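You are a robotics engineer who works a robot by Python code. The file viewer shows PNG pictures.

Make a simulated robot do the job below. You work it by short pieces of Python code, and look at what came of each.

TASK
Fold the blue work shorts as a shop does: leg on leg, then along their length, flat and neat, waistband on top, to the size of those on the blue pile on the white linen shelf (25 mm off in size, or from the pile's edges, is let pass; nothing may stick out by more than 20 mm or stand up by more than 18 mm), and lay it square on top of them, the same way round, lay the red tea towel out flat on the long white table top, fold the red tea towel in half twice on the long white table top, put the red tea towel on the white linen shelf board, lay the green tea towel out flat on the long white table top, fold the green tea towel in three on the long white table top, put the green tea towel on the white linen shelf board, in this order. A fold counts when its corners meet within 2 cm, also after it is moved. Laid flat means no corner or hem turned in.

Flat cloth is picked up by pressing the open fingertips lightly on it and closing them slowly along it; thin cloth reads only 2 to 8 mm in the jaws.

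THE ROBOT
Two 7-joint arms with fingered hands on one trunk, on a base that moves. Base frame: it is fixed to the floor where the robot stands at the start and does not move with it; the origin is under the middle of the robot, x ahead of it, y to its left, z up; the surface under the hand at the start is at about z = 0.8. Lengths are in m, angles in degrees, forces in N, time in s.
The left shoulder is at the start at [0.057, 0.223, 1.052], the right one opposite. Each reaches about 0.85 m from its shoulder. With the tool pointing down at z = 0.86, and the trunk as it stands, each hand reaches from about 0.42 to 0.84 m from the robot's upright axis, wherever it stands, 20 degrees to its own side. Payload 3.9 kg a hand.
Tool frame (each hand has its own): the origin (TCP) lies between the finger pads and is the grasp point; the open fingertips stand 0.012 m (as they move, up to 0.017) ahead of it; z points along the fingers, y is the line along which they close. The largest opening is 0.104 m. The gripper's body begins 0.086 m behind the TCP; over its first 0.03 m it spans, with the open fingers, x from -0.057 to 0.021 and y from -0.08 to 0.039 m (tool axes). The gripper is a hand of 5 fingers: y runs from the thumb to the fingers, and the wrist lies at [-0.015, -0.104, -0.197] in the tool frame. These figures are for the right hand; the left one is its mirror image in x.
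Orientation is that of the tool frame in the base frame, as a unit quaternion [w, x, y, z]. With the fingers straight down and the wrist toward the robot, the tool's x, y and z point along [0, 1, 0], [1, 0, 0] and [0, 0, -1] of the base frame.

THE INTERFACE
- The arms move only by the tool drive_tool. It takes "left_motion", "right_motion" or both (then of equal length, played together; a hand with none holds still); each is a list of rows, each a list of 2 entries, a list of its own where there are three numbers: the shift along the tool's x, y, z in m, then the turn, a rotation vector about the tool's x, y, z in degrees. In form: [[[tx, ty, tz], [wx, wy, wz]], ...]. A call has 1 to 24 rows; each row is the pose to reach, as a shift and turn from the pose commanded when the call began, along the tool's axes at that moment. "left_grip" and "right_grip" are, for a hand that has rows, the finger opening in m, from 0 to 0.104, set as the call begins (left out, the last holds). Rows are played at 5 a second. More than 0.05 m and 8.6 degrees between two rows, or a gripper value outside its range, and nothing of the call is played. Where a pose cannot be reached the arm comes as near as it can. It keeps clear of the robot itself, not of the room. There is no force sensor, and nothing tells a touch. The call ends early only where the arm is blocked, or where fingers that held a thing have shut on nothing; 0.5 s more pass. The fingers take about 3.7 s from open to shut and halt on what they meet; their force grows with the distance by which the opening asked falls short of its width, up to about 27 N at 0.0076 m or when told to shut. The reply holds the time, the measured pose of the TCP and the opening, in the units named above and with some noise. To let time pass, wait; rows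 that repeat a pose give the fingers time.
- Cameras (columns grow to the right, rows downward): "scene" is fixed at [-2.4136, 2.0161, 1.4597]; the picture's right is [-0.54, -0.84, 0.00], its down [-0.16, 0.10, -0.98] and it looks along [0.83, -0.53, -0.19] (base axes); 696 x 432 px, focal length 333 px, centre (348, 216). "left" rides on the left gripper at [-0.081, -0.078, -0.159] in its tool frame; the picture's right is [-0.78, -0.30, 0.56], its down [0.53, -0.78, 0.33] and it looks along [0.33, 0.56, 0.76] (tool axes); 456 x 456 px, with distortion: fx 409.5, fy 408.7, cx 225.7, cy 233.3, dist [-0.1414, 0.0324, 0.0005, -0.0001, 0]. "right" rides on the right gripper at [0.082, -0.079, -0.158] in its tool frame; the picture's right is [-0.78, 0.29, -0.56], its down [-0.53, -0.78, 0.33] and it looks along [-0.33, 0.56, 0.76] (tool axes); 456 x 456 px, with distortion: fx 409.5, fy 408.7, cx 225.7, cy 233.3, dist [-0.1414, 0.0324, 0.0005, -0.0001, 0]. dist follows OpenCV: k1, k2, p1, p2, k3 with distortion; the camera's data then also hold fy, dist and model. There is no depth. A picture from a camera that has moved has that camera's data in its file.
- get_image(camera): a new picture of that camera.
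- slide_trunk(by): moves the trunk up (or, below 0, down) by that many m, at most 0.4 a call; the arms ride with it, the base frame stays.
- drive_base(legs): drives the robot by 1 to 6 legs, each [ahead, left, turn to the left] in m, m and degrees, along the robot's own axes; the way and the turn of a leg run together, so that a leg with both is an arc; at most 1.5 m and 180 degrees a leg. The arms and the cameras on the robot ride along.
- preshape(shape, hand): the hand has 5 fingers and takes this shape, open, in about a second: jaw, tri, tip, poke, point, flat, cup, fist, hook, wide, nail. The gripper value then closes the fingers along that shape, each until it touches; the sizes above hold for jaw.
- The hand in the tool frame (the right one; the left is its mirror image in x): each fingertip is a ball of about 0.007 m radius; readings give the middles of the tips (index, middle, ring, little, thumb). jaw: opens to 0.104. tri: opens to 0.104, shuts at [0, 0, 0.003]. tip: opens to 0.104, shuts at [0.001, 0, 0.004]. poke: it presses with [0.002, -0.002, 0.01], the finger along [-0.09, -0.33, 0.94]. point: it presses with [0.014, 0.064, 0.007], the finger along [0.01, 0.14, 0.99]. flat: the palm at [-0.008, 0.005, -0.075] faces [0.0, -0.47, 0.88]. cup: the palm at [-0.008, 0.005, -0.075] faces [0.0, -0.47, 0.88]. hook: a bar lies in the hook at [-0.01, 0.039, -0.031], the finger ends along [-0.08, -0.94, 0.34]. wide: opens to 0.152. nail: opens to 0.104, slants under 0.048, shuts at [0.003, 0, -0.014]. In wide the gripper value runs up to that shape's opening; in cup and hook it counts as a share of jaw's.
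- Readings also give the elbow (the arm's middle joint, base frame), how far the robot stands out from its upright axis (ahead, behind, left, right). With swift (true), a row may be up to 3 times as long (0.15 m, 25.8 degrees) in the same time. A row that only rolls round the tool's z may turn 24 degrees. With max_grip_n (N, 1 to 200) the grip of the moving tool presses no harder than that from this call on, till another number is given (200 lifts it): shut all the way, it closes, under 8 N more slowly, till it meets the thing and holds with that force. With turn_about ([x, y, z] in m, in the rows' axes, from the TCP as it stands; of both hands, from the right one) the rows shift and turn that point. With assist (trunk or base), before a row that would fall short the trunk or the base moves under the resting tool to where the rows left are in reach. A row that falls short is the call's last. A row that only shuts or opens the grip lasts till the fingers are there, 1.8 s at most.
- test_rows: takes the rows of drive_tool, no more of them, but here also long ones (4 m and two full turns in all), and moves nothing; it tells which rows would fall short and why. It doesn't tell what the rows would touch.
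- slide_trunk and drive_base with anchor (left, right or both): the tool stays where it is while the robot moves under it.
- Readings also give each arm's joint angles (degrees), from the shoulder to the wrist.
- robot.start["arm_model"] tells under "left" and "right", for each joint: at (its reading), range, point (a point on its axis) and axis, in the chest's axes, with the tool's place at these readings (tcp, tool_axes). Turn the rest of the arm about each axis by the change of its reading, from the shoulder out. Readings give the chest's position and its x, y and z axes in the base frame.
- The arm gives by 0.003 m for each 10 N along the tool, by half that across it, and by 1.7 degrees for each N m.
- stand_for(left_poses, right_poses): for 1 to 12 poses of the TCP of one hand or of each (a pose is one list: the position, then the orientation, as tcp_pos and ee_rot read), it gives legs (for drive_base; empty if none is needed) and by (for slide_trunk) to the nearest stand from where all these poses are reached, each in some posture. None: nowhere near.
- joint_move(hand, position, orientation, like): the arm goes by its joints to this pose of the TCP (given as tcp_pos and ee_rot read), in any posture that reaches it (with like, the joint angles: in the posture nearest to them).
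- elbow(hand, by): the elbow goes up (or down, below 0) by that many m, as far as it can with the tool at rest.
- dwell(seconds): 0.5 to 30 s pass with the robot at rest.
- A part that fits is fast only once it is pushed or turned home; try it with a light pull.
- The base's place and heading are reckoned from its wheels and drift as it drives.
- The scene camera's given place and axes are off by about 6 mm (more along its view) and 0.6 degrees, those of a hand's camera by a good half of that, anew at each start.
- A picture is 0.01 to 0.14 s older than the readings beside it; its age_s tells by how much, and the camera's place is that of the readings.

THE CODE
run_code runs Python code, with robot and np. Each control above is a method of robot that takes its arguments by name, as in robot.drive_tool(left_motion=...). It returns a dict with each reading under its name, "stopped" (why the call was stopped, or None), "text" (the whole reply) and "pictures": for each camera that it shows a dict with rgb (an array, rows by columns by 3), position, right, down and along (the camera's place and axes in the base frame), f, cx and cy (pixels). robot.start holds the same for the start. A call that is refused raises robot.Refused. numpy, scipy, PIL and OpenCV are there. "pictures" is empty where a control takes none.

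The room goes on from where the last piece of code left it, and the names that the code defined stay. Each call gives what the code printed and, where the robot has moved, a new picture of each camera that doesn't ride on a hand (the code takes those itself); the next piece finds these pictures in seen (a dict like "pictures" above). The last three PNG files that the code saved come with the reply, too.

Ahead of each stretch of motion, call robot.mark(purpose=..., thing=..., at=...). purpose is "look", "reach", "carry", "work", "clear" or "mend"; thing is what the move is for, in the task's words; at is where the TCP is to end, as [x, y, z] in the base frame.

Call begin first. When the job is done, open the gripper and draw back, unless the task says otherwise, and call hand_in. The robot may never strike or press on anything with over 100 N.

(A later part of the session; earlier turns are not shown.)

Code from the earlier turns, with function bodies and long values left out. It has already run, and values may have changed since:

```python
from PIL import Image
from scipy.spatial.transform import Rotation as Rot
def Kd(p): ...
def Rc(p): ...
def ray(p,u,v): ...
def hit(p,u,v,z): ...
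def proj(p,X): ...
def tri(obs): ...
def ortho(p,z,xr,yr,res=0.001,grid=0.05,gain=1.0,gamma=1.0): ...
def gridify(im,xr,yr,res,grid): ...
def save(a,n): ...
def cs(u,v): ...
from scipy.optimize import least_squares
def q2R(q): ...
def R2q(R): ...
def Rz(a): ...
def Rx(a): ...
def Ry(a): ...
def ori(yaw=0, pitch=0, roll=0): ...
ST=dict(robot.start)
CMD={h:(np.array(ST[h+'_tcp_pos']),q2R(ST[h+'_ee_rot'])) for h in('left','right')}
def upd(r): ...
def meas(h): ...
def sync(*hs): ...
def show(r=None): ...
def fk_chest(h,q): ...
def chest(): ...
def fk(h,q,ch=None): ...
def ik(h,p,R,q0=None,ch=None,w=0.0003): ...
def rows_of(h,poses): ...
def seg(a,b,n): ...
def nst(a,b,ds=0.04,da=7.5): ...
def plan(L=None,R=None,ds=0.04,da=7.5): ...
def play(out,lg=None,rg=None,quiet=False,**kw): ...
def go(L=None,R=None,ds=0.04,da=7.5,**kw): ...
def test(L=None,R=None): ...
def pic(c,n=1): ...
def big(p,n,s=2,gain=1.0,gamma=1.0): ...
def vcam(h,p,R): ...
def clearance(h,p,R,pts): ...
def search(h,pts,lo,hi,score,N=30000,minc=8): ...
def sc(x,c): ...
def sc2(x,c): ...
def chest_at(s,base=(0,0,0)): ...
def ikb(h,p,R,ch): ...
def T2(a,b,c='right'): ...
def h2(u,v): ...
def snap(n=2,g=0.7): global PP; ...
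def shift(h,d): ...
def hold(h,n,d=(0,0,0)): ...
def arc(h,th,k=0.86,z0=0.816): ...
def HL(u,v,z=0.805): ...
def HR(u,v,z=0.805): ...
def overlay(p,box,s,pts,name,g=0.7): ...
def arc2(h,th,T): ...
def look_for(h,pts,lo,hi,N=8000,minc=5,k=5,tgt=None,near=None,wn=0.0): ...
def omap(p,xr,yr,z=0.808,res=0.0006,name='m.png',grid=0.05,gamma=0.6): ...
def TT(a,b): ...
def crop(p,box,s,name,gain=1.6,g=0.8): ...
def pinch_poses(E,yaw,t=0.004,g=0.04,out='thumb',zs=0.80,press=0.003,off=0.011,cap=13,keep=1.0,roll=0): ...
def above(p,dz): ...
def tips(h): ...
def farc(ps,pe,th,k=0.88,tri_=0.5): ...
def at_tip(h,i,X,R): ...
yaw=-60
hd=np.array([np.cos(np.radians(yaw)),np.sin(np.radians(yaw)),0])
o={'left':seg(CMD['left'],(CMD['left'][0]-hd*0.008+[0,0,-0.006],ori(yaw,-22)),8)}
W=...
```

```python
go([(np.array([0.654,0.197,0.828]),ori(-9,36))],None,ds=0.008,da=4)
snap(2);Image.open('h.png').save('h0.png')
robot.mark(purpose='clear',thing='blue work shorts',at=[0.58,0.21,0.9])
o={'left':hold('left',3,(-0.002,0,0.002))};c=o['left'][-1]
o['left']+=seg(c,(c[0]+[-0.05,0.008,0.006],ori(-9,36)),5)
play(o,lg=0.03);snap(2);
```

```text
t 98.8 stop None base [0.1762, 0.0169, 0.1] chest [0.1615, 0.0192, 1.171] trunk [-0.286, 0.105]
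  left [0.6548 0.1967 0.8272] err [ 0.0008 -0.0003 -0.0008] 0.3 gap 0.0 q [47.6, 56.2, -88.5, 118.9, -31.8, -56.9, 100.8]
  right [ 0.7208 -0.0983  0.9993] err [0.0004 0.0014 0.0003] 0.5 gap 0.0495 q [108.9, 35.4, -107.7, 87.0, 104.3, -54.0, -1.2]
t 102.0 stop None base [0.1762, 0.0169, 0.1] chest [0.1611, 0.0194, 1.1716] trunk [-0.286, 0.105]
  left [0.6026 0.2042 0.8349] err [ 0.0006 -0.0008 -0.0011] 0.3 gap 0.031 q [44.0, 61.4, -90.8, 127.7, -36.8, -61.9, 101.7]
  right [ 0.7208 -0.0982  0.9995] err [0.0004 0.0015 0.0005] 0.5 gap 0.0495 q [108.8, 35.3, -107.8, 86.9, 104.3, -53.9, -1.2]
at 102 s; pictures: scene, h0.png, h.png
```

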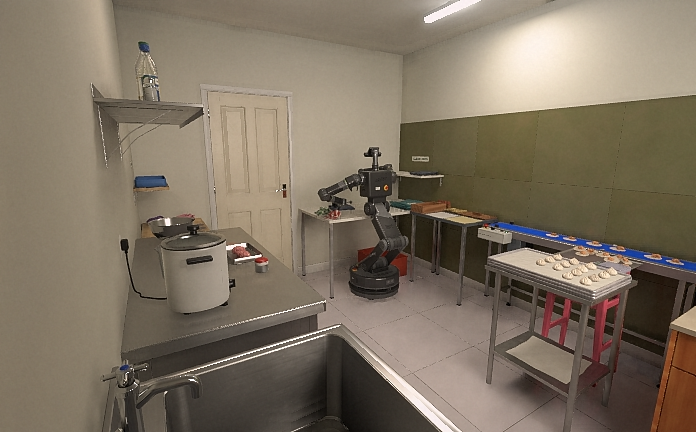

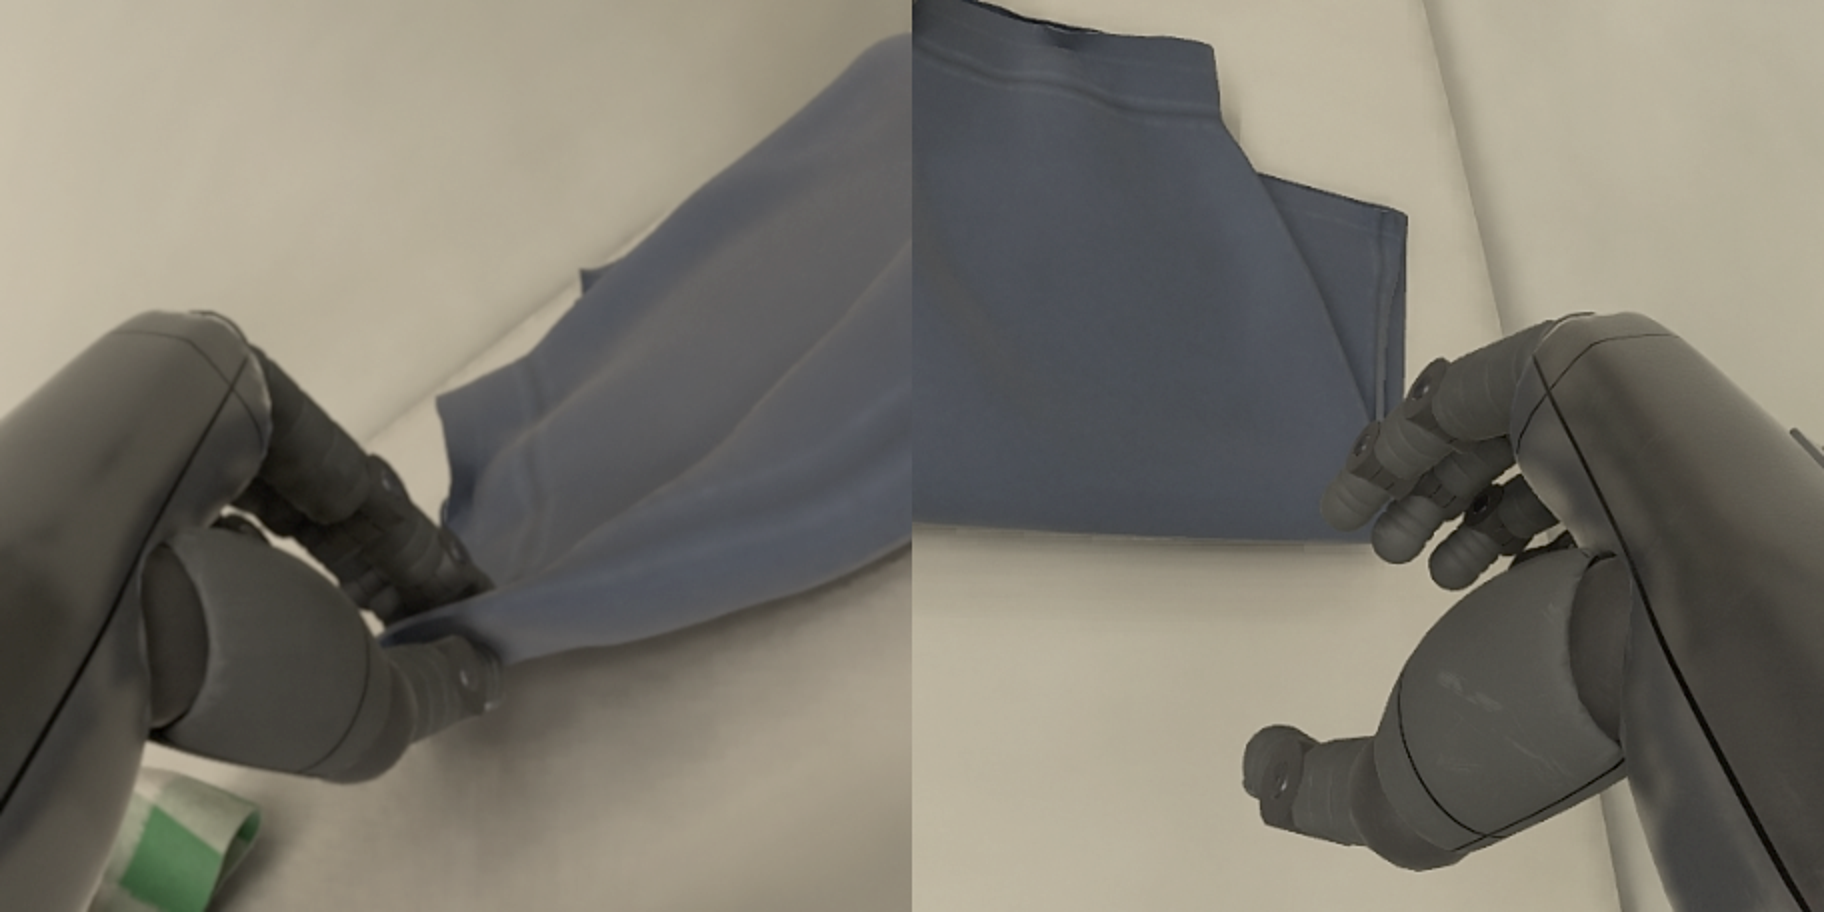

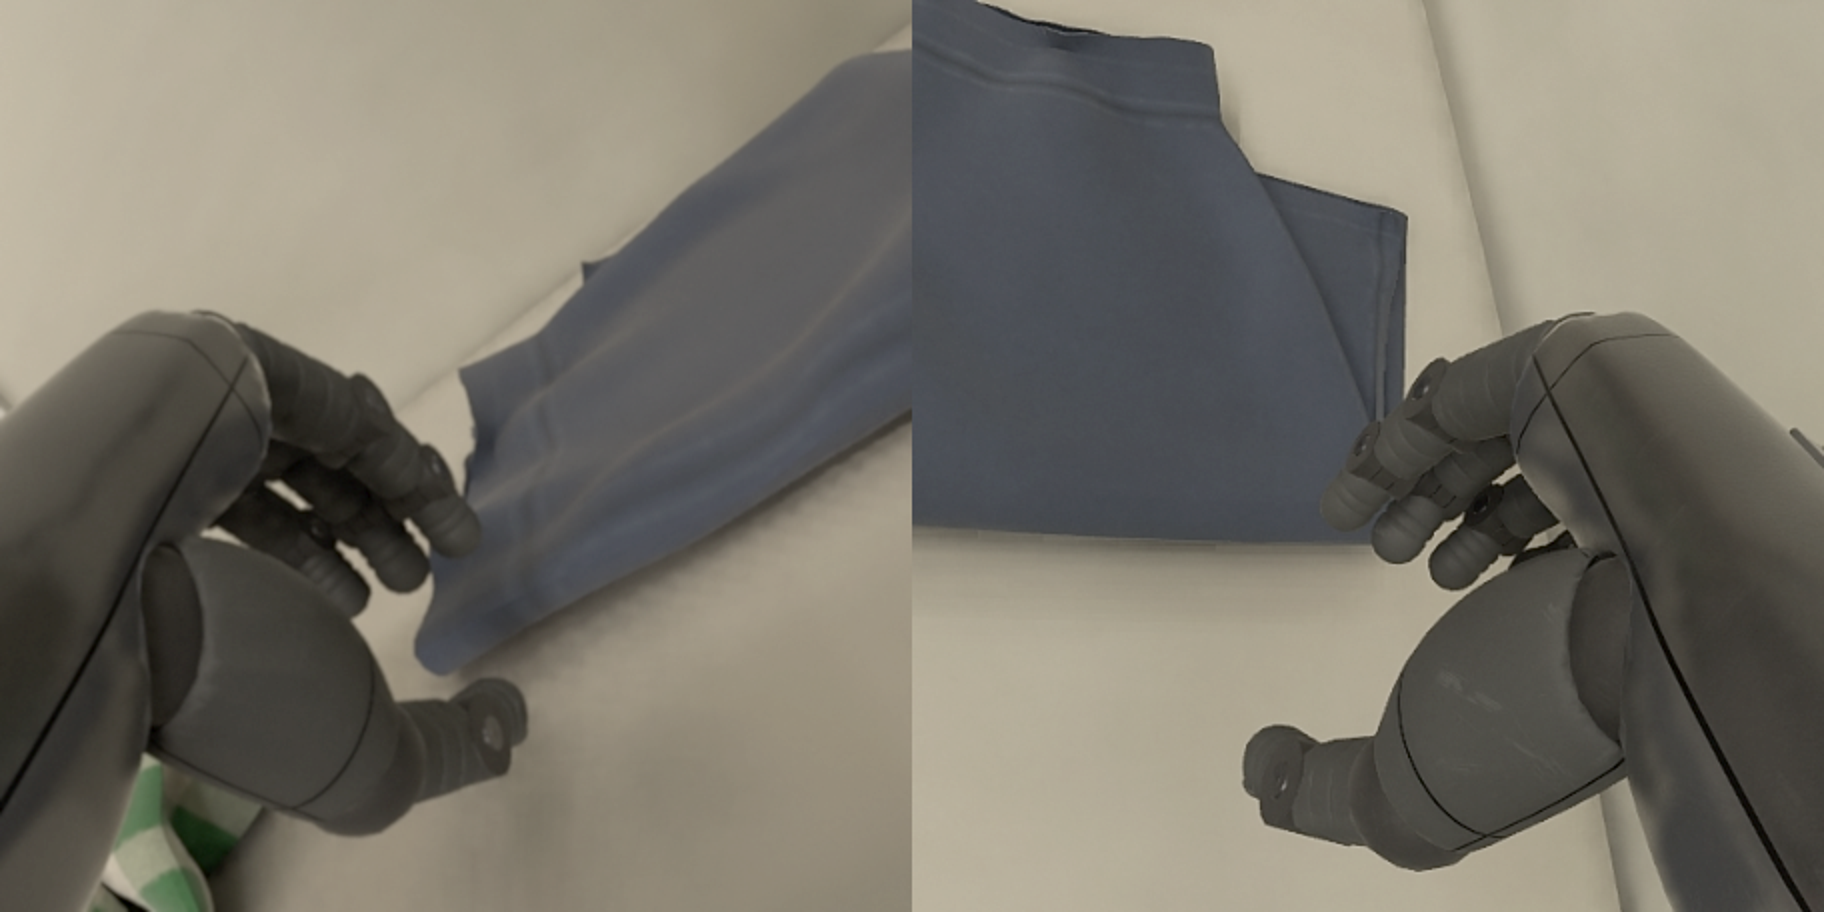

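```python
sync()
pts=[(0.94,0.12,.8),(0.59,-0.04,.82),(0.62,0.235,.82),(0.81,0.21,.82),(0.88,-0.09,.82)]
V=look_for('left',pts,[0.6,0.1,1.0,-90,-25,-15],[0.85,0.35,1.25,-30,10,15],N=10000,minc=8)
```

```text
0.713 [0.757, 0.207, 1.187, -77.0, -20.0, -5.0] 9 [ 118.    9. -111.   20.  -48.  104.  120.] [0.69 0.21 1.37]
0.701 [0.708, 0.148, 1.249, -47.0, -13.0, -9.0] 11 [ 107.   19.  -53.   54.   88. -109.   -2.] [0.64 0.14 1.43]
0.699 [0.685, 0.134, 1.165, -62.0, -20.0, 5.0] 19 [109.  26. -76.  75.  99. -96. -11.] [0.59 0.11 1.33]
0.696 [0.687, 0.131, 1.242, -59.0, -16.0, -1.0] 19 [ 113.   21.  -68.   61.  100. -104.  -11.] [0.6  0.12 1.42]
0.688 [0.682, 0.117, 1.232, -65.0, -25.0, 3.0] 16 [ 111.   14.  -65.   58.   92. -113.  -17.] [0.6  0.09 1.41]
168
at 102 s; pictures: none, as the robot has not moved
```

```python
PR_prev=PP['left']
W=[(CMD['left'][0]+[0,0,0.06],ori(-14,28)),(np.array([0.70,0.15,1.17]),ori(-65,-18,2))]
r=test(W)
go(W,None,ds=0.045);snap(5);omap(PP['left'],(0.55,1.0),(-0.15,0.3),z=0.82,res=0.0005)
crop(PP['left'],(180,0,456,400),3,'l.png',2.0,0.7)
```

```text
every row is in reach
left fingertips at the last pose, as now bent (base frame): [[0.704, 0.13, 1.159], [0.72, 0.137, 1.16], [0.735, 0.143, 1.164], [0.751, 0.144, 1.175], [0.692, 0.171, 1.175]]
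t 104.9 stop None base [0.1762, 0.0168, 0.1] chest [0.1623, 0.0179, 1.1731] trunk [-0.286, 0.105]
  left [0.7013 0.149  1.1701] err [ 0.0013 -0.001   0.0001] 0.4 gap 0.031 q [111.2, 27.1, -80.4, 69.5, 104.8, -94.4, -18.8]
  right [ 0.7208 -0.0996  0.9993] err [ 0.     -0.0014 -0.0002] 0.1 gap 0.0495 q [108.8, 35.5, -107.9, 87.3, 104.0, -53.7, -1.0]
at 105 s; pictures: scene, h.png, m.png, l.png
```

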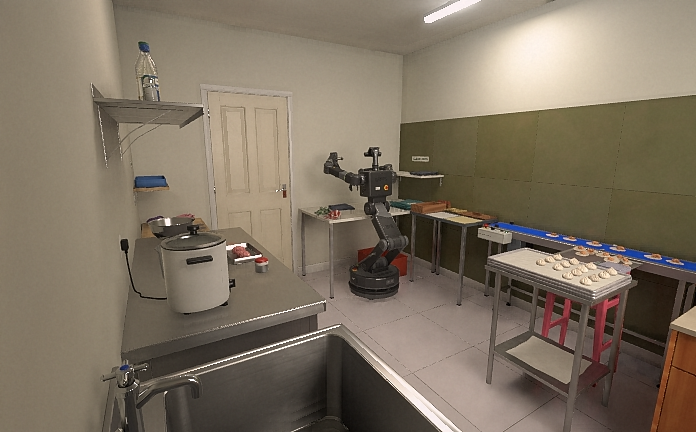

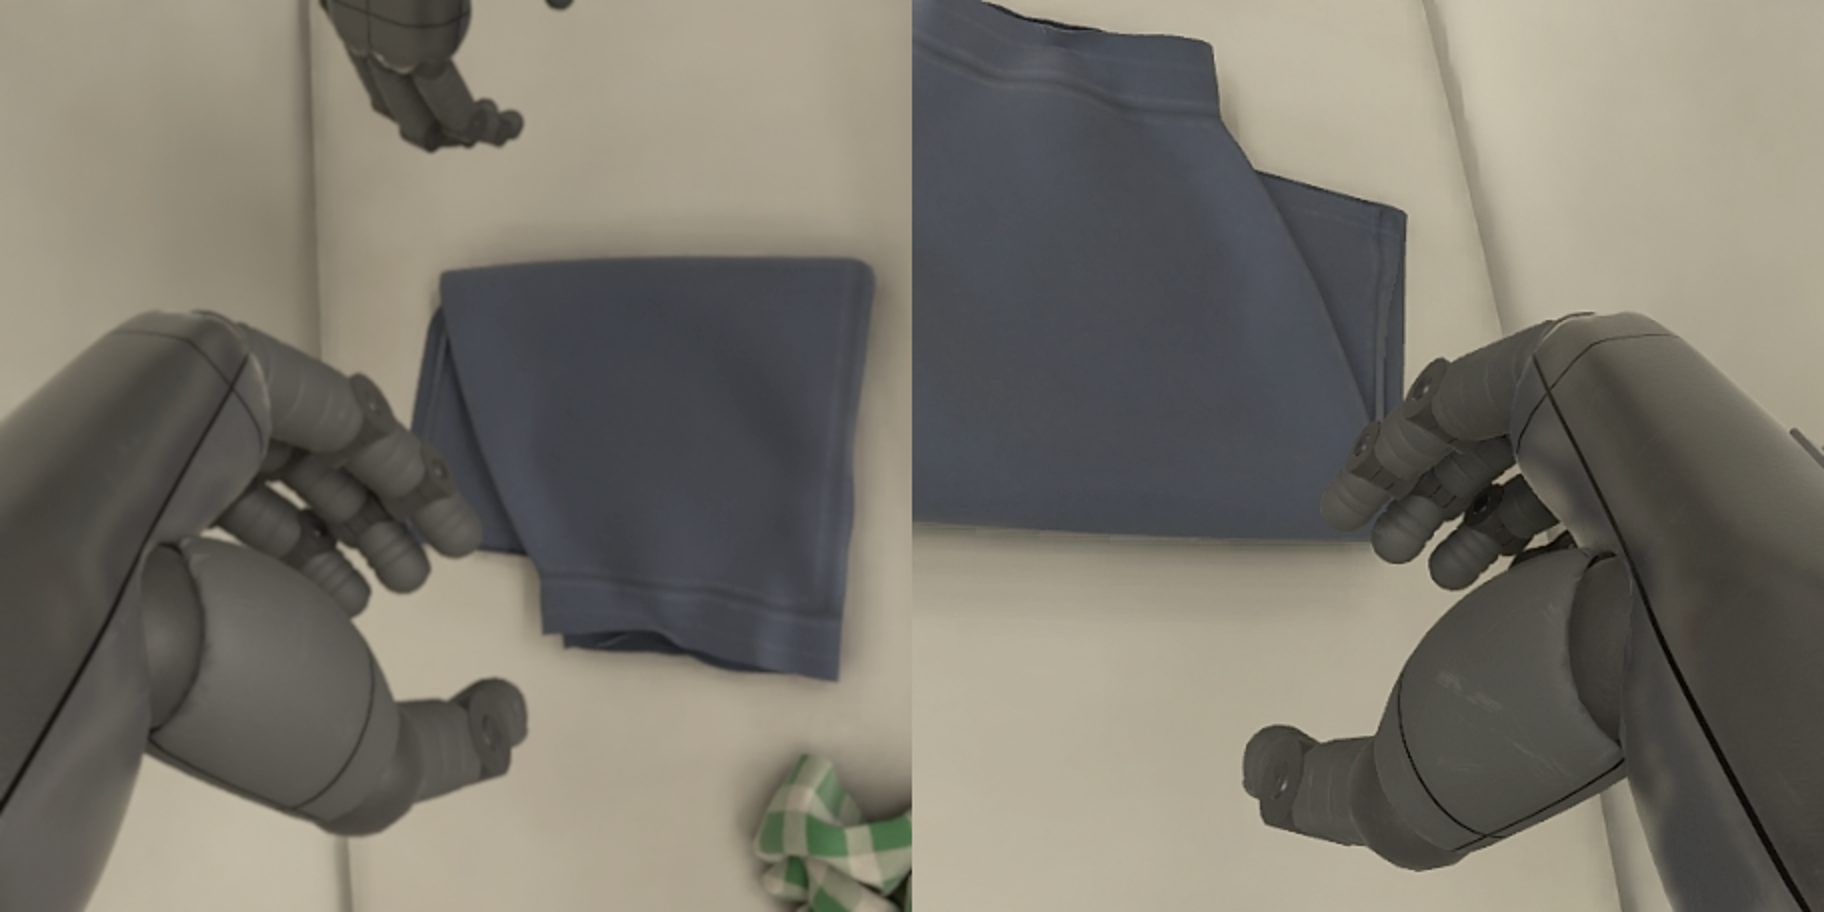

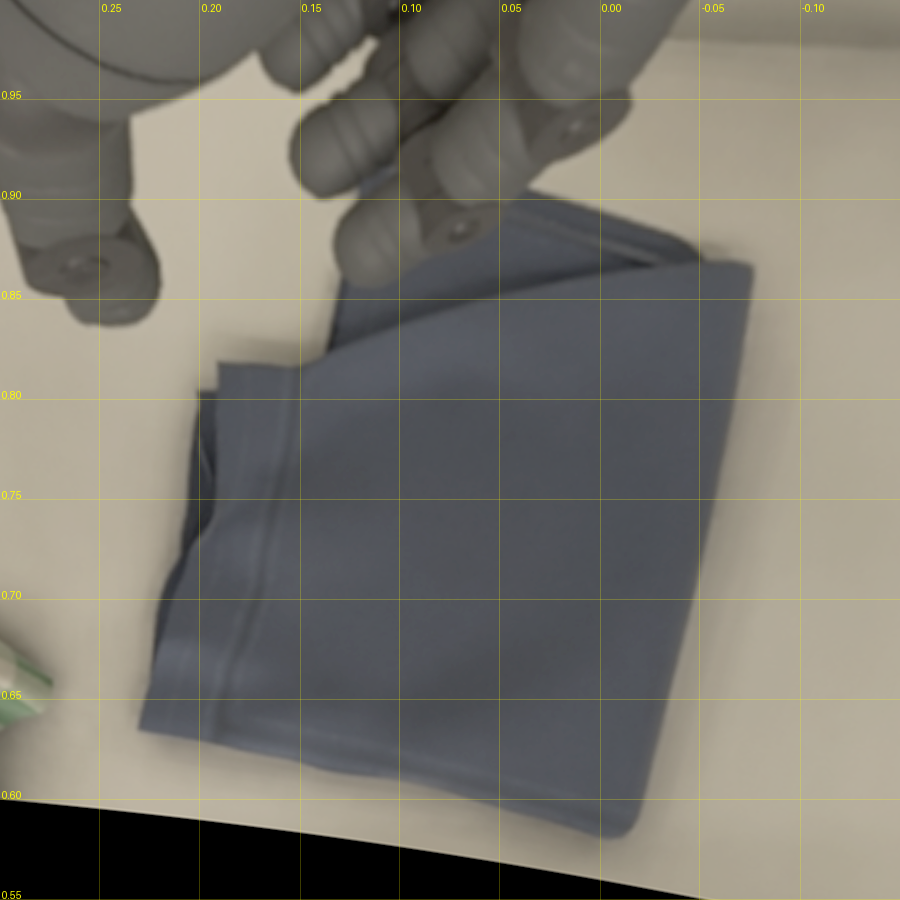

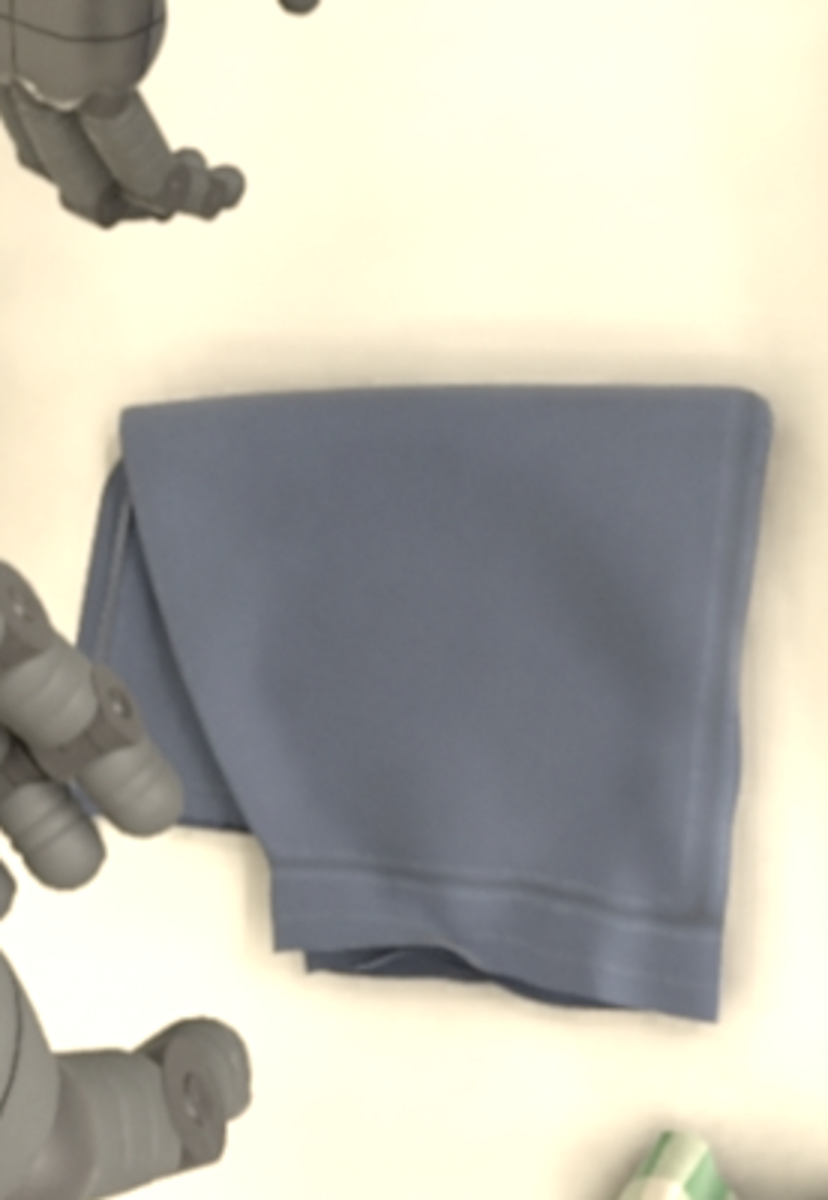

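```python
print('upper outer',TT((543,634),(1211,44)))
print('notch',TT((541,574),(1220,117)))
print('dent',TT((648,630),(1072,34)))
def epi(pa,uva,pb,poly):
    # intersect ray of pa with the polyline seen in pb; returns the 3D point
    best=None
    for z in np.arange(0.79,0.89,0.0005):
        X=hit(pa,*uva,z);q=proj(pb,X)[0]
        for a,b in zip(poly[:-1],poly[1:]):
            a=np.array(a);b=np.array(b);t=np.clip((q-a)@(b-a)/((b-a)@(b-a)),0,1);d=np.linalg.norm(a+t*(b-a)-q)
            if best is None or d<best[0]:best=(d,X)
    return best[1].round(4),round(best[0],1)
seamR=[h2(x-912,y) for x,y in [(912,45),(960,72),(1010,83),(1060,87),(1110,105),(1160,114),(1220,117)]]
for uv in [(570,578),(620,581),(670,585),(710,592),(750,603),(790,611)]: print(uv,epi(PP['left'],h2(*uv),PP['right'],seamR))
print('wb centre corner',tri([(PP['left'],*h2(838,681)),(PR_prev,*h2(430,668))]))
print('fold outer',tri([(PP['left'],*h2(443,272)),(PR_prev,*h2(850,58))]))
S1=pic('scene',6);crop(S1,(315,195,375,225),20,'s.png',1.2,0.7)
```

```text
upper outer (array([0.807 , 0.1901, 0.8374]), [0.0046, 0.0046])
notch (array([0.8075, 0.1512, 0.8294]), [0.0041, 0.0041])
dent (array([0.7383, 0.1923, 0.8289]), [0.0057, 0.0057])
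(570, 578) (array([0.7941, 0.155 , 0.823 ]), np.float64(0.1))
(620, 581) (array([0.7623, 0.1602, 0.816 ]), np.float64(0.0))
(670, 585) (array([0.7289, 0.1654, 0.82  ]), np.float64(0.1))
(710, 592) (array([0.7057, 0.1725, 0.812 ]), np.float64(0.0))
(750, 603) (array([0.6828, 0.1821, 0.8045]), np.float64(0.0))
(790, 611) (array([0.6583, 0.1881, 0.8135]), np.float64(2.2))
wb centre corner (array([0.63537358, 0.23241486, 0.8108541 ]), [0.0003, 0.0003])
fold outer (array([ 0.86127225, -0.06723859,  0.83160751]), [0.0047, 0.0047])
at 105 s; pictures: s.png
```

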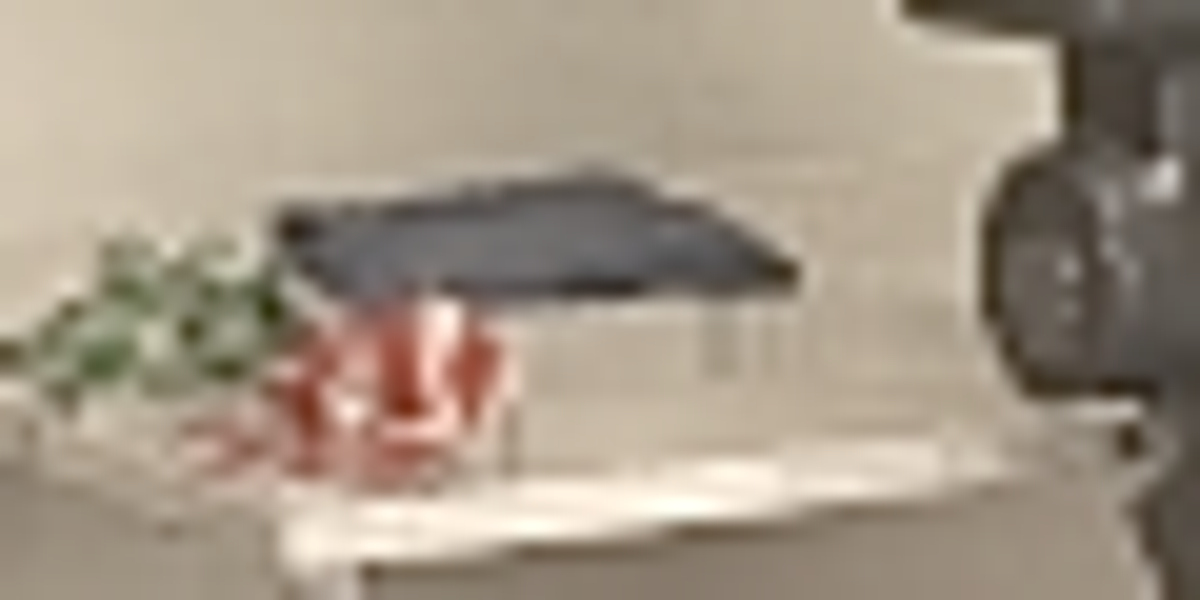

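```python
obs=[((0.1855,-0.5975,1.1605),(375+648/14-.5,145+440/14-.5)),((0.1705,-0.9374,1.1608),(375+965/14-.5,145+422/14-.5)),
((0.249,0.49,0.80),(315+113/8-.5,150+568/8-.5)),((0.4543,0.1505,0.967),(315+272/8-.5,150+380/8-.5)),((0.9434,0.1045,0.805),(315+125/8-.5,150+450/8-.5)),((0.585,-0.012,0.812),(315+800/20-.5,195+275/20-.5))]
def Sc(x):
    c=dict(S1);M=Rc(S1)@Rot.from_rotvec(x).as_matrix();c['right'],c['down'],c['along']=M;return c
s=least_squares(lambda x:np.r_[(proj(Sc(x),[o[0] for o in obs])-np.array([o[1] for o in obs])).ravel(),x*30],np.zeros(3))
print(np.degrees(s.x),s.fun.round(1));SC=Sc(s.x)
def scene(n=5):
    p=pic('scene',n);c=dict(SC);c['rgb']=p['rgb'];return c
for nm,(uu,vv) in dict(legNL=(310,1070),legFL=(143,935),legR1=(918,915),legR2=(943,928),leg3=(1075,1110),leg4=(1240,1055),crateA=(472,890)).items():
    print(nm,hit(SC,*cs(uu,vv),0.0).round(3))
for z in(0.78,0.8,0.82,0.85): print(z,hit(SC,*cs(783,548),z).round(3),hit(SC,*cs(1105,628),z).round(3))
Sx=scene()
pts=[((x,y,0.8),'yellow','') for x in(0.1,0.15,0.2) for y in(0.1,)]+[((0.225,y,0.8),'red','') for y in(0.2,0.1,0,-0.1,-0.2,-0.3,-0.4)]
overlay(Sx,(340,160,460,310),9,pts,'s.png')
```

```text
[-0.50392205 -0.09035248  0.24769957] [-0.5  0.4 -0.4  0.2  1.8 -0.4  0.1 -0.  -0.9 -0.3  0.1  0.1 -0.3 -0.
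  0.1]
legNL [0.28  0.479 0.   ]
legFL [0.984 0.448 0.   ]
legR1 [ 0.214 -0.888  0.   ]
legR2 [ 0.137 -0.875  0.   ]
leg3 [-0.519 -0.456 -0.   ]
leg4 [-0.54  -0.849  0.   ]
crateA [ 0.83 -0.23 -0.  ]
0.78 [ 0.25  -0.524  0.78 ] [-0.511 -0.464  0.78 ]
0.8 [ 0.172 -0.45   0.8  ] [-0.567 -0.391  0.8  ]
0.82 [ 0.093 -0.375  0.82 ] [-0.623 -0.318  0.82 ]
0.85 [-0.024 -0.263  0.85 ] [-0.707 -0.209  0.85 ]
at 105 s; pictures: s.png
```

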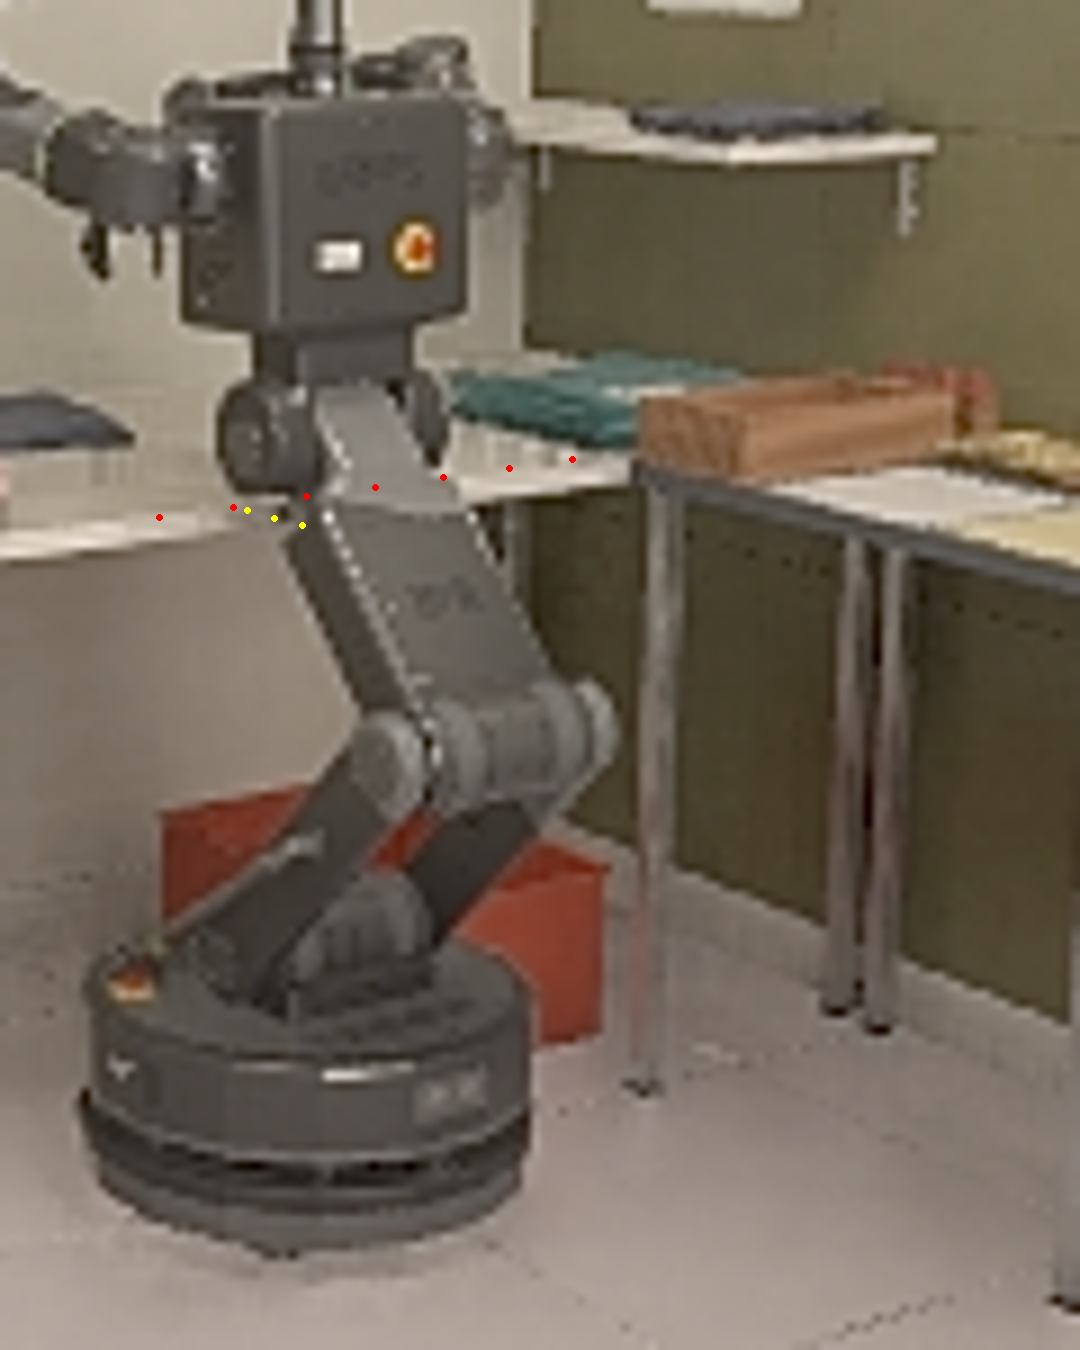

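```python
c9=lambda a,b:(340+a/9-.5,160+b/9-.5)
print('side leg',hit(SC,*c9(643,1088),0),'crate',hit(SC,*c9(600,1035),0),hit(SC,*cs(472,890),0))
FY=-102.5
fd=np.array([np.cos(np.radians(FY)),np.sin(np.radians(FY)),0]);fa=np.array([-fd[1],fd[0],0]);print(fd,fa)
gR=np.array([0.628,-0.008,0.82]);gL=gR+fa*0.2
print(gL)
print(ori(0,0,6)[:,2])
for b in [(0.155,0.02,-30),(0.155,0.02,-38),(0.155,0.06,-38),(0.15,0.06,-45)]:
    ch=chest_at(0.11,b);print(b,ikb('left',gL,ori(FY-10,-20,-6),ch),ikb('right',gR,ori(FY+10,-20,6),ch))
tR=np.array([0.274,-0.895,1.215]);tL=tR+np.array([0.2,-0.005,0])
for b in [(0.12,-0.19,-75),(0.12,-0.19,-82),(0.12,-0.21,-78)]:
    ch=chest_at(0.2,b)
    for pit in(5,15,25): print(b,pit,ikb('left',tL,ori(-91.5-10,pit,-6),ch),ikb('right',tR,ori(-91.5+10,pit,6),ch))
```

```text
side leg [ 0.1670701  -0.49259351  0.        ] crate [ 0.32987722 -0.57074297  0.        ] [ 8.29823532e-01 -2.29549997e-01 -2.22044605e-16]
[-0.21643961 -0.97629601  0.        ] [ 0.97629601 -0.21643961  0.        ]
[ 0.8232592  -0.05128792  0.82      ]
[ 0.          0.10452846 -0.9945219 ]
(0.155, 0.02, -30) (array([ 79.,  10., -35.,   8.,  54., -86., -87.]), 0.001, 0.3) (array([ 74., -21., -90.,  60.,  55., -95., 146.]), 0.0074, 2.4)
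(0.155, 0.02, -38) (array([ 63.,  25., -22.,  41.,  50., -97., -75.]), 0.0, 0.0) (array([ 71., -21., -90.,  66.,  52., -91., 144.]), 0.0275, 8.6)
(0.155, 0.06, -38) (array([ 69.,  19., -21.,  29.,  44., -93., -77.]), 0.0, 0.0) (array([ 73., -21., -90.,  62.,  53., -92., 141.]), 0.0148, 4.7)
(0.15, 0.06, -45) (array([ 60.,  29., -17.,  43.,  49., -98., -73.]), 0.0, 0.0) (array([ 71., -21., -90.,  67.,  50., -87., 138.]), 0.0344, 10.7)
(0.12, -0.19, -75) 5 (array([ 98.,   3., -21.,   7.,  45., -61., -26.]), 0.0275, 8.2) (array([ 93., -12., -19.,  23.,   8., -74.,  28.]), 0.0, 0.0)
(0.12, -0.19, -75) 15 (array([ 96.,   4., -20.,   7.,  50., -56., -32.]), 0.0136, 3.9) (array([ 80., -10., -21.,  47.,   1., -76.,  30.]), 0.0, 0.0)
(0.12, -0.19, -75) 25 (array([ 94.,   4.,   1.,   8.,  40., -53., -41.]), 0.0006, 0.2) (array([ 73.,  -6., -28.,  60.,  -1., -72.,  35.]), 0.0, 0.0)
(0.12, -0.19, -82) 5 (array([ 98.,   9.,  -9.,   7.,  32., -66., -27.]), 0.0147, 4.5) (array([100., -19., -51.,   7.,  42., -61.,  29.]), 0.0098, 2.8)
(0.12, -0.19, -82) 15 (array([ 97.,  10.,   2.,   8.,  29., -62., -33.]), 0.0005, 0.2) (array([ 87., -18., -23.,  30.,   4., -66.,  30.]), 0.0001, 0.0)
(0.12, -0.19, -82) 25 (array([ 79.,  12.,   1.,  40.,  36., -66., -28.]), 0.0, 0.0) (array([ 82.,  -8., -47.,  48.,  14., -64.,  44.]), 0.0, 0.0)
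(0.12, -0.21, -78) 5 (array([ 99.,   6., -20.,   7.,  44., -66., -27.]), 0.0129, 4.0) (array([ 92., -11., -38.,  29.,  25., -76.,  34.]), 0.0, 0.0)
(0.12, -0.21, -78) 15 (array([ 92.,   6.,   4.,  18.,  26., -67., -31.]), 0.0, 0.0) (array([ 82.,  -7., -37.,  50.,  14., -77.,  38.]), 0.0, 0.0)
(0.12, -0.21, -78) 25 (array([ 78.,   9.,  -1.,  42.,  37., -67., -27.]), 0.0, 0.0) (array([ 74.,  -6., -36.,  62.,   4., -74.,  40.]), 0.0, 0.0)
at 105 s; pictures: none, as the robot has not moved
```

```python
def camgap(pL,pR):
    return np.linalg.norm(vcam('left',*pL)['position']-vcam('right',*pR)['position'])
def wrist(h,p,R): return p+R@np.array([-0.015 if h=='right' else 0.015,-0.104,-0.197])
for oL,oR in [((FY+5,-18,0),(FY+25,-18,10)),((FY,-18,0),(FY+20,-18,8)),((FY+10,-18,3),(FY+30,-15,12))]:
    pL=(gL,ori(*oL));pR=(gR,ori(*oR));print(oL,oR,'cam',round(camgap(pL,pR),3),wrist('left',*pL).round(2),wrist('right',*pR).round(2))
    for b in [(0.165,0.02,-20),(0.16,0.02,-28),(0.16,0.07,-28),(0.16,0.07,-35)]:
        ch=chest_at(0.11,b);print('   ',b,ikb('left',*pL,ch),ikb('right',*pR,ch))
r=robot.stand_for(left_poses=[list(gL)+R2q(ori(FY,-18,0))],right_poses=[list(gR)+R2q(ori(FY+20,-18,8))]);print(r['text'])
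```

```text
(-97.5, -18, 0) (-77.5, -18, 10) cam 0.082 [ 0.84 -0.02  1.04] [0.57 0.02 1.03]
    (0.165, 0.02, -20) (array([ 79.,  -2.,  -0.,   8.,  19., -78., -78.]), 0.0001, 0.0) (array([  40.,  -21.,  -48.,   76.,   -8., -112.,  109.]), 0.0, 0.0)
    (0.16, 0.02, -28) (array([ 64.,  14., -23.,  40.,  45., -89., -66.]), 0.0, 0.0) (array([  55.,  -21.,  -68.,   66.,   19., -106.,  123.]), 0.0, 0.0)
    (0.16, 0.07, -28) (array([ 72.,   3.,  -6.,  23.,  25., -84., -71.]), 0.0, 0.0) (array([  43.,  -21.,  -50.,   72.,   -3., -108.,  105.]), 0.0, 0.0)
    (0.16, 0.07, -35) (array([ 62.,  18., -21.,  44.,  45., -89., -61.]), 0.0, 0.0) (array([  56.,  -21.,  -69.,   65.,   21., -102.,  117.]), 0.0, 0.0)
(-102.5, -18, 0) (-82.5, -18, 8) cam 0.073 [ 0.85 -0.02  1.04] [0.58 0.03 1.04]
    (0.165, 0.02, -20) (array([ 80.,   0., -45.,   7.,  63., -77., -81.]), 0.0017, 0.5) (array([  52.,  -15.,  -62.,   72.,   16., -113.,  128.]), 0.0, 0.0)
    (0.16, 0.02, -28) (array([ 65.,  13., -21.,  38.,  43., -90., -72.]), 0.0, 0.0) (array([  62.,  -21.,  -76.,   62.,   32., -104.,  132.]), 0.0, 0.0)
    (0.16, 0.07, -28) (array([ 74.,   3.,  -8.,  17.,  27., -82., -77.]), 0.0, 0.0) (array([  47.,  -21.,  -53.,   69.,    2., -110.,  111.]), 0.0, 0.0)
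    (0.16, 0.07, -35) (array([ 63.,  18., -22.,  42.,  45., -89., -66.]), 0.0, 0.0) (array([  65.,  -21.,  -80.,   61.,   36., -100.,  127.]), 0.0, 0.0)
(-92.5, -18, 3) (-72.5, -15, 12) cam 0.092 [ 0.83 -0.01  1.04] [0.56 0.02 1.03]
    (0.165, 0.02, -20) (array([ 69.,   2., -19.,  30.,  34., -83., -67.]), 0.0, 0.0) (array([  37.,  -21.,  -48.,   78.,  -13., -110.,  104.]), 0.0, 0.0)
    (0.16, 0.02, -28) (array([ 61.,  16., -24.,  48.,  44., -87., -59.]), 0.0, 0.0) (array([  51.,  -21.,  -66.,   69.,   11., -105.,  117.]), 0.0, 0.0)
    (0.16, 0.07, -28) (array([ 67.,   9., -25.,  35.,  41., -82., -60.]), 0.0, 0.0) (array([  40.,  -21.,  -50.,   75.,   -9., -106.,   99.]), 0.0, 0.0)
    (0.16, 0.07, -35) (array([ 59.,  19., -21.,  51.,  42., -88., -55.]), 0.0, 0.0) (array([  52.,  -21.,  -67.,   69.,   12., -102.,  111.]), 0.0, 0.0)
legs: [[0.45, 0.525, 0.0], [0.0, 0.0, -90.0]]
by: -0.1
at 105 s; pictures: scene
```

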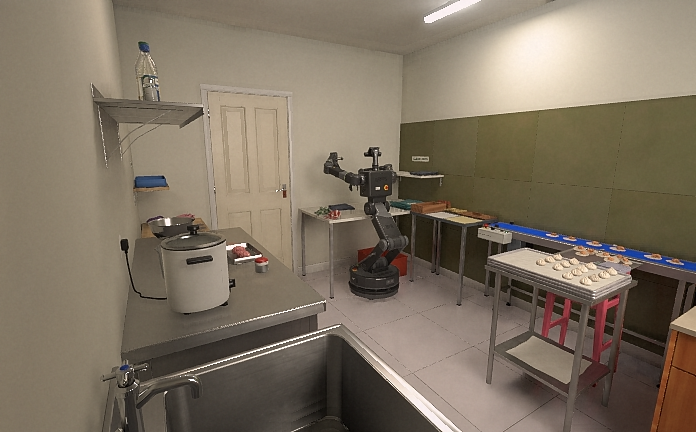

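```python
def equiv(pose,b):
    b0=ST['robot x, y, heading'];R=Rz(b0[2]-b[2])
    return (R@(pose[0]-np.array([b[0],b[1],0]))+np.array([b0[0],b0[1],0]),R@pose[1])
def ttxt(L=None,R=None):
    a={}
    if L is not None:a['left_motion']=rows_of('left',L)
    if R is not None:a['right_motion']=rows_of('right',R)
    t=robot.test_rows(**a)['text'];return ' | '.join(l for l in t.split('\n') if 'fingertips' not in l)
gR=np.array([0.622,-0.007,0.82]);gL=gR+fa*0.21
for oL,oR in [((FY,-18,0),(FY+20,-18,8)),((FY+5,-18,0),(FY+28,-15,10))]:
    pL=(gL,ori(*oL));pR=(gR,ori(*oR))
    for b in [(0.165,0.02,-22),(0.16,0.02,-28),(0.16,0.07,-30)]:
        L=[equiv(above(pL,0.15),b),equiv(above(pL,0.05),b),equiv(pL,b),equiv(above(pL,0.1),b)]
        R=[equiv((pR[0]+[0,-0.06,0.15],ori(-20,-8,4)),b),equiv(above(pR,0.05),b),equiv(pR,b),equiv(above(pR,0.1),b)]
        print(oL,oR,b,ttxt(L,R))
```

```text
(-102.5, -18, 0) (-82.5, -18, 8) (0.165, 0.02, -22) left hand would fall short: row 3 (row 3: the arm would meet the other arm; short by 0.05 m and 0.0 degrees; another posture of the arm reaches the last pose; with assist the robot looks for a place from which the rows are in reach)
(-102.5, -18, 0) (-82.5, -18, 8) (0.16, 0.02, -28) every row is in reach
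(-102.5, -18, 0) (-82.5, -18, 8) (0.16, 0.07, -30) every row is in reach
(-97.5, -18, 0) (-74.5, -15, 10) (0.165, 0.02, -22) left hand would fall short: row 3 (row 3: the arm is stretched; short by 0.01 m and 0.0 degrees; another posture of the arm reaches the last pose; with assist the robot looks for a place from which the rows are in reach)
(-97.5, -18, 0) (-74.5, -15, 10) (0.16, 0.02, -28) every row is in reach
(-97.5, -18, 0) (-74.5, -15, 10) (0.16, 0.07, -30) every row is in reach
at 105 s; pictures: scene
```

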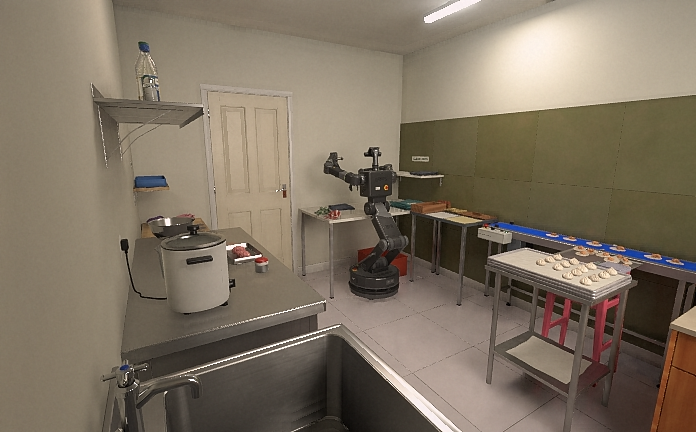

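```python
robot.mark(purpose='reach',thing='folded blue work shorts, cross fold',at=gR.tolist())
r=robot.drive_base(legs=[[-0.024,0.028,-30]]);upd(r);sync();show();print(ST['left_elbow'],ST['right_elbow'])
oL=(FY+3,-18,0);oR=(FY+22,-18,8)
pL=(gL,ori(*oL));pR=(gR,ori(*oR))
Lw=[(np.array([0.78,-0.04,1.08]),ori(FY+3,-18,0)),above(pL,0.09)]
Rw=[(np.array([0.58,-0.14,0.98]),ori(-35,-14,5)),above(pR,0.09)]
o=plan(Lw,Rw,ds=0.04,da=8);print(len(o['left']));t=ttxt(o['left'],o['right']);print(t)
if t.startswith('every'):
    play(o,lg=0.06,rg=0.06);snap(3);print(ST['left_elbow'],ST['right_elbow'])
```

```text
t 106.9 stop None base [0.1604, 0.0529, -30.3] chest [0.1495, 0.0594, 1.1731] trunk [-0.288, 0.104]
  left [ 0.6827 -0.0972  1.1699] err [0. 0. 0.] 0.0 gap 0.031 q [111.2, 27.1, -80.5, 69.4, 104.7, -94.3, -18.8]
  right [ 0.5744 -0.3222  0.9991] err [0. 0. 0.] 0.0 gap 0.0495 q [108.7, 35.4, -107.9, 87.2, 104.1, -53.7, -1.1]
[0.605, 0.205, 1.273] [0.214, -0.438, 1.245]
13
every row is in reach
t 110.6 stop None base [0.1604, 0.0529, -30.3] chest [0.15, 0.0613, 1.175] trunk [-0.288, 0.104]
  left [ 0.8273 -0.0516  0.9097] err [ 0.0003  0.0009 -0.0003] 0.0 gap 0.0587 q [86.3, 24.2, -84.0, 38.8, 99.6, -77.2, -57.1]
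  right [ 0.6219 -0.0076  0.9096] err [-0.0001 -0.0006 -0.0004] 0.2 gap 0.0605 q [92.8, -15.5, -99.6, 72.2, 75.7, -90.9, 142.7]
[0.616, 0.181, 1.145] [0.391, -0.216, 1.174]
at 111 s; pictures: scene, h.png
```

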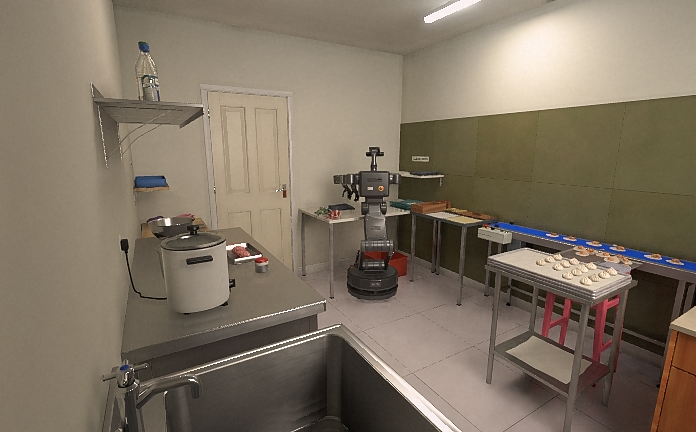

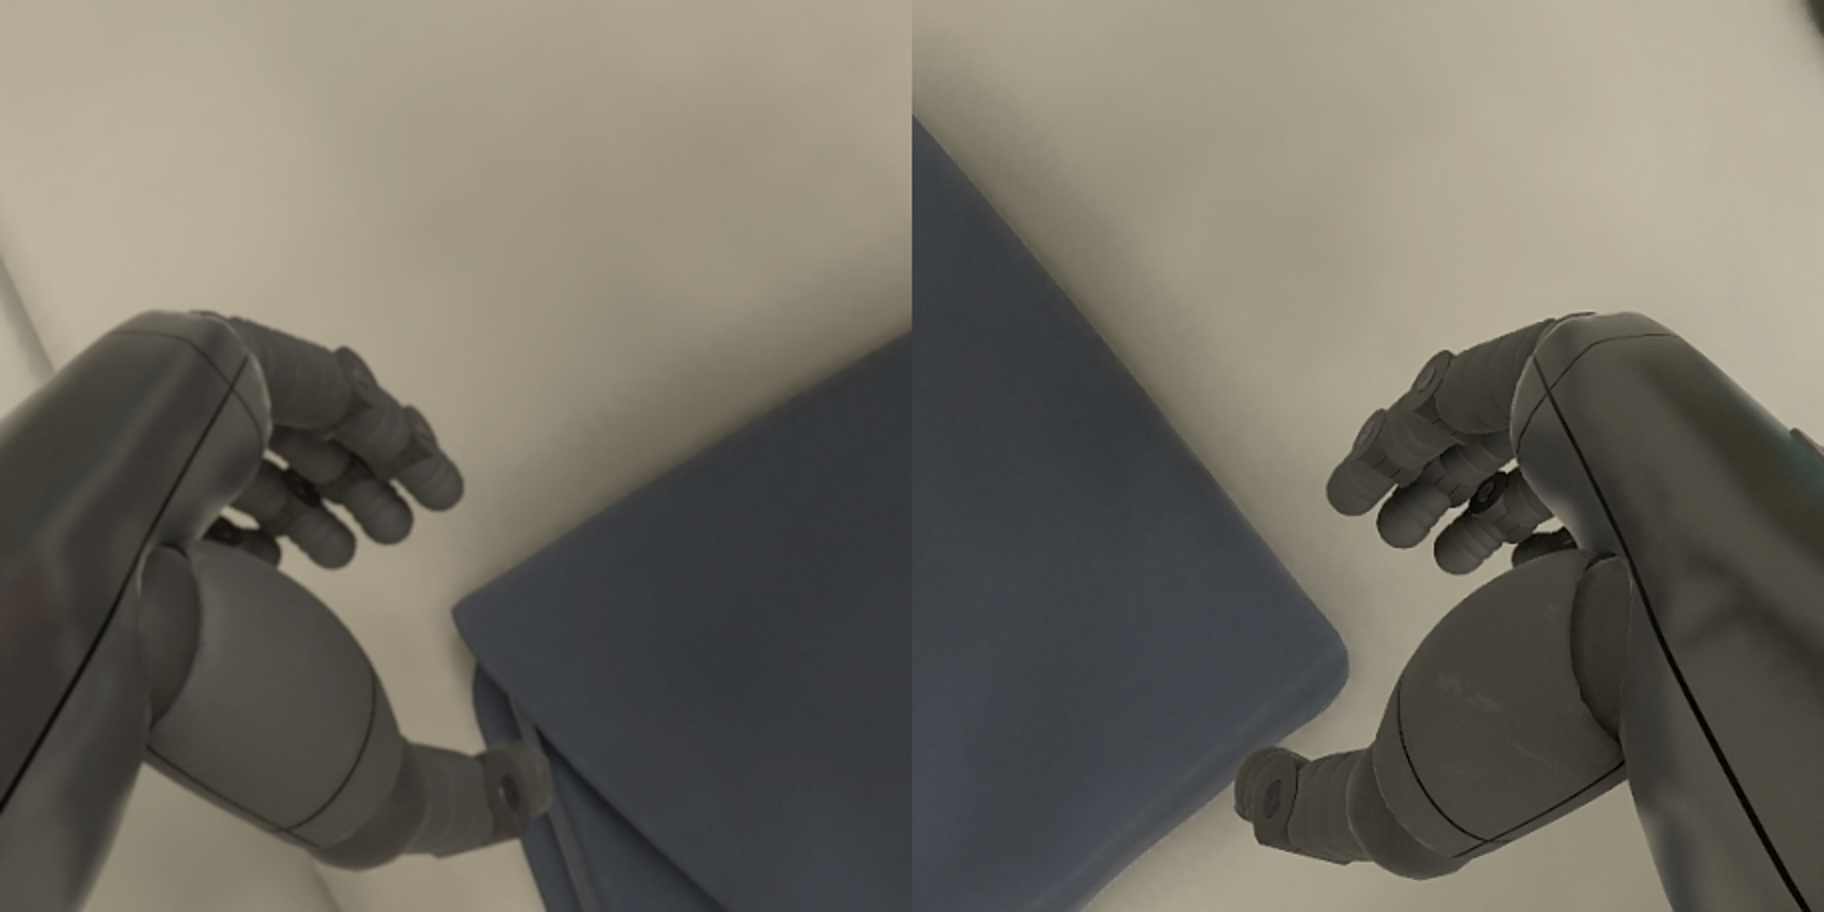

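```python
for uv in [(452,610),(600,510),(750,420),(905,335)]: print('L',HL(*uv,0.82))
for uv in [(1349,670),(1330,620),(1200,465),(1050,275),(915,120),(1200,800),(1090,900)]: print('R',HR(*uv,0.816))
print(PP['left']['position'],PP['right']['position']);print(tips('left'),tips('right'))
```

```text
L [ 0.866  -0.0759  0.82  ]
L [ 0.8017 -0.0676  0.82  ]
L [ 0.7465 -0.0571  0.82  ]
L [ 0.6958 -0.0448  0.82  ]
R [ 0.586  -0.0059  0.816 ]
R [ 0.6019 -0.016   0.816 ]
R [ 0.6705 -0.0313  0.816 ]
R [ 0.7506 -0.0508  0.816 ]
R [ 0.8218 -0.0637  0.816 ]
R [0.6035 0.0579 0.816 ]
R [0.6143 0.1027 0.816 ]
[ 0.7503 -0.0131  1.0848] [0.6758 0.0261 1.0934]
[[ 0.816  -0.0838  0.8944]
 [ 0.8327 -0.0875  0.8943]
 [ 0.8479 -0.0911  0.8974]
 [ 0.8613 -0.0997  0.9095]
 [ 0.8338 -0.0152  0.9188]] [[ 0.6336 -0.0405  0.8956]
 [ 0.6172 -0.0423  0.8925]
 [ 0.6011 -0.0456  0.8938]
 [ 0.5842 -0.0536  0.9026]
 [ 0.6165  0.0296  0.9186]]
at 111 s; pictures: none, as the robot has not moved
```

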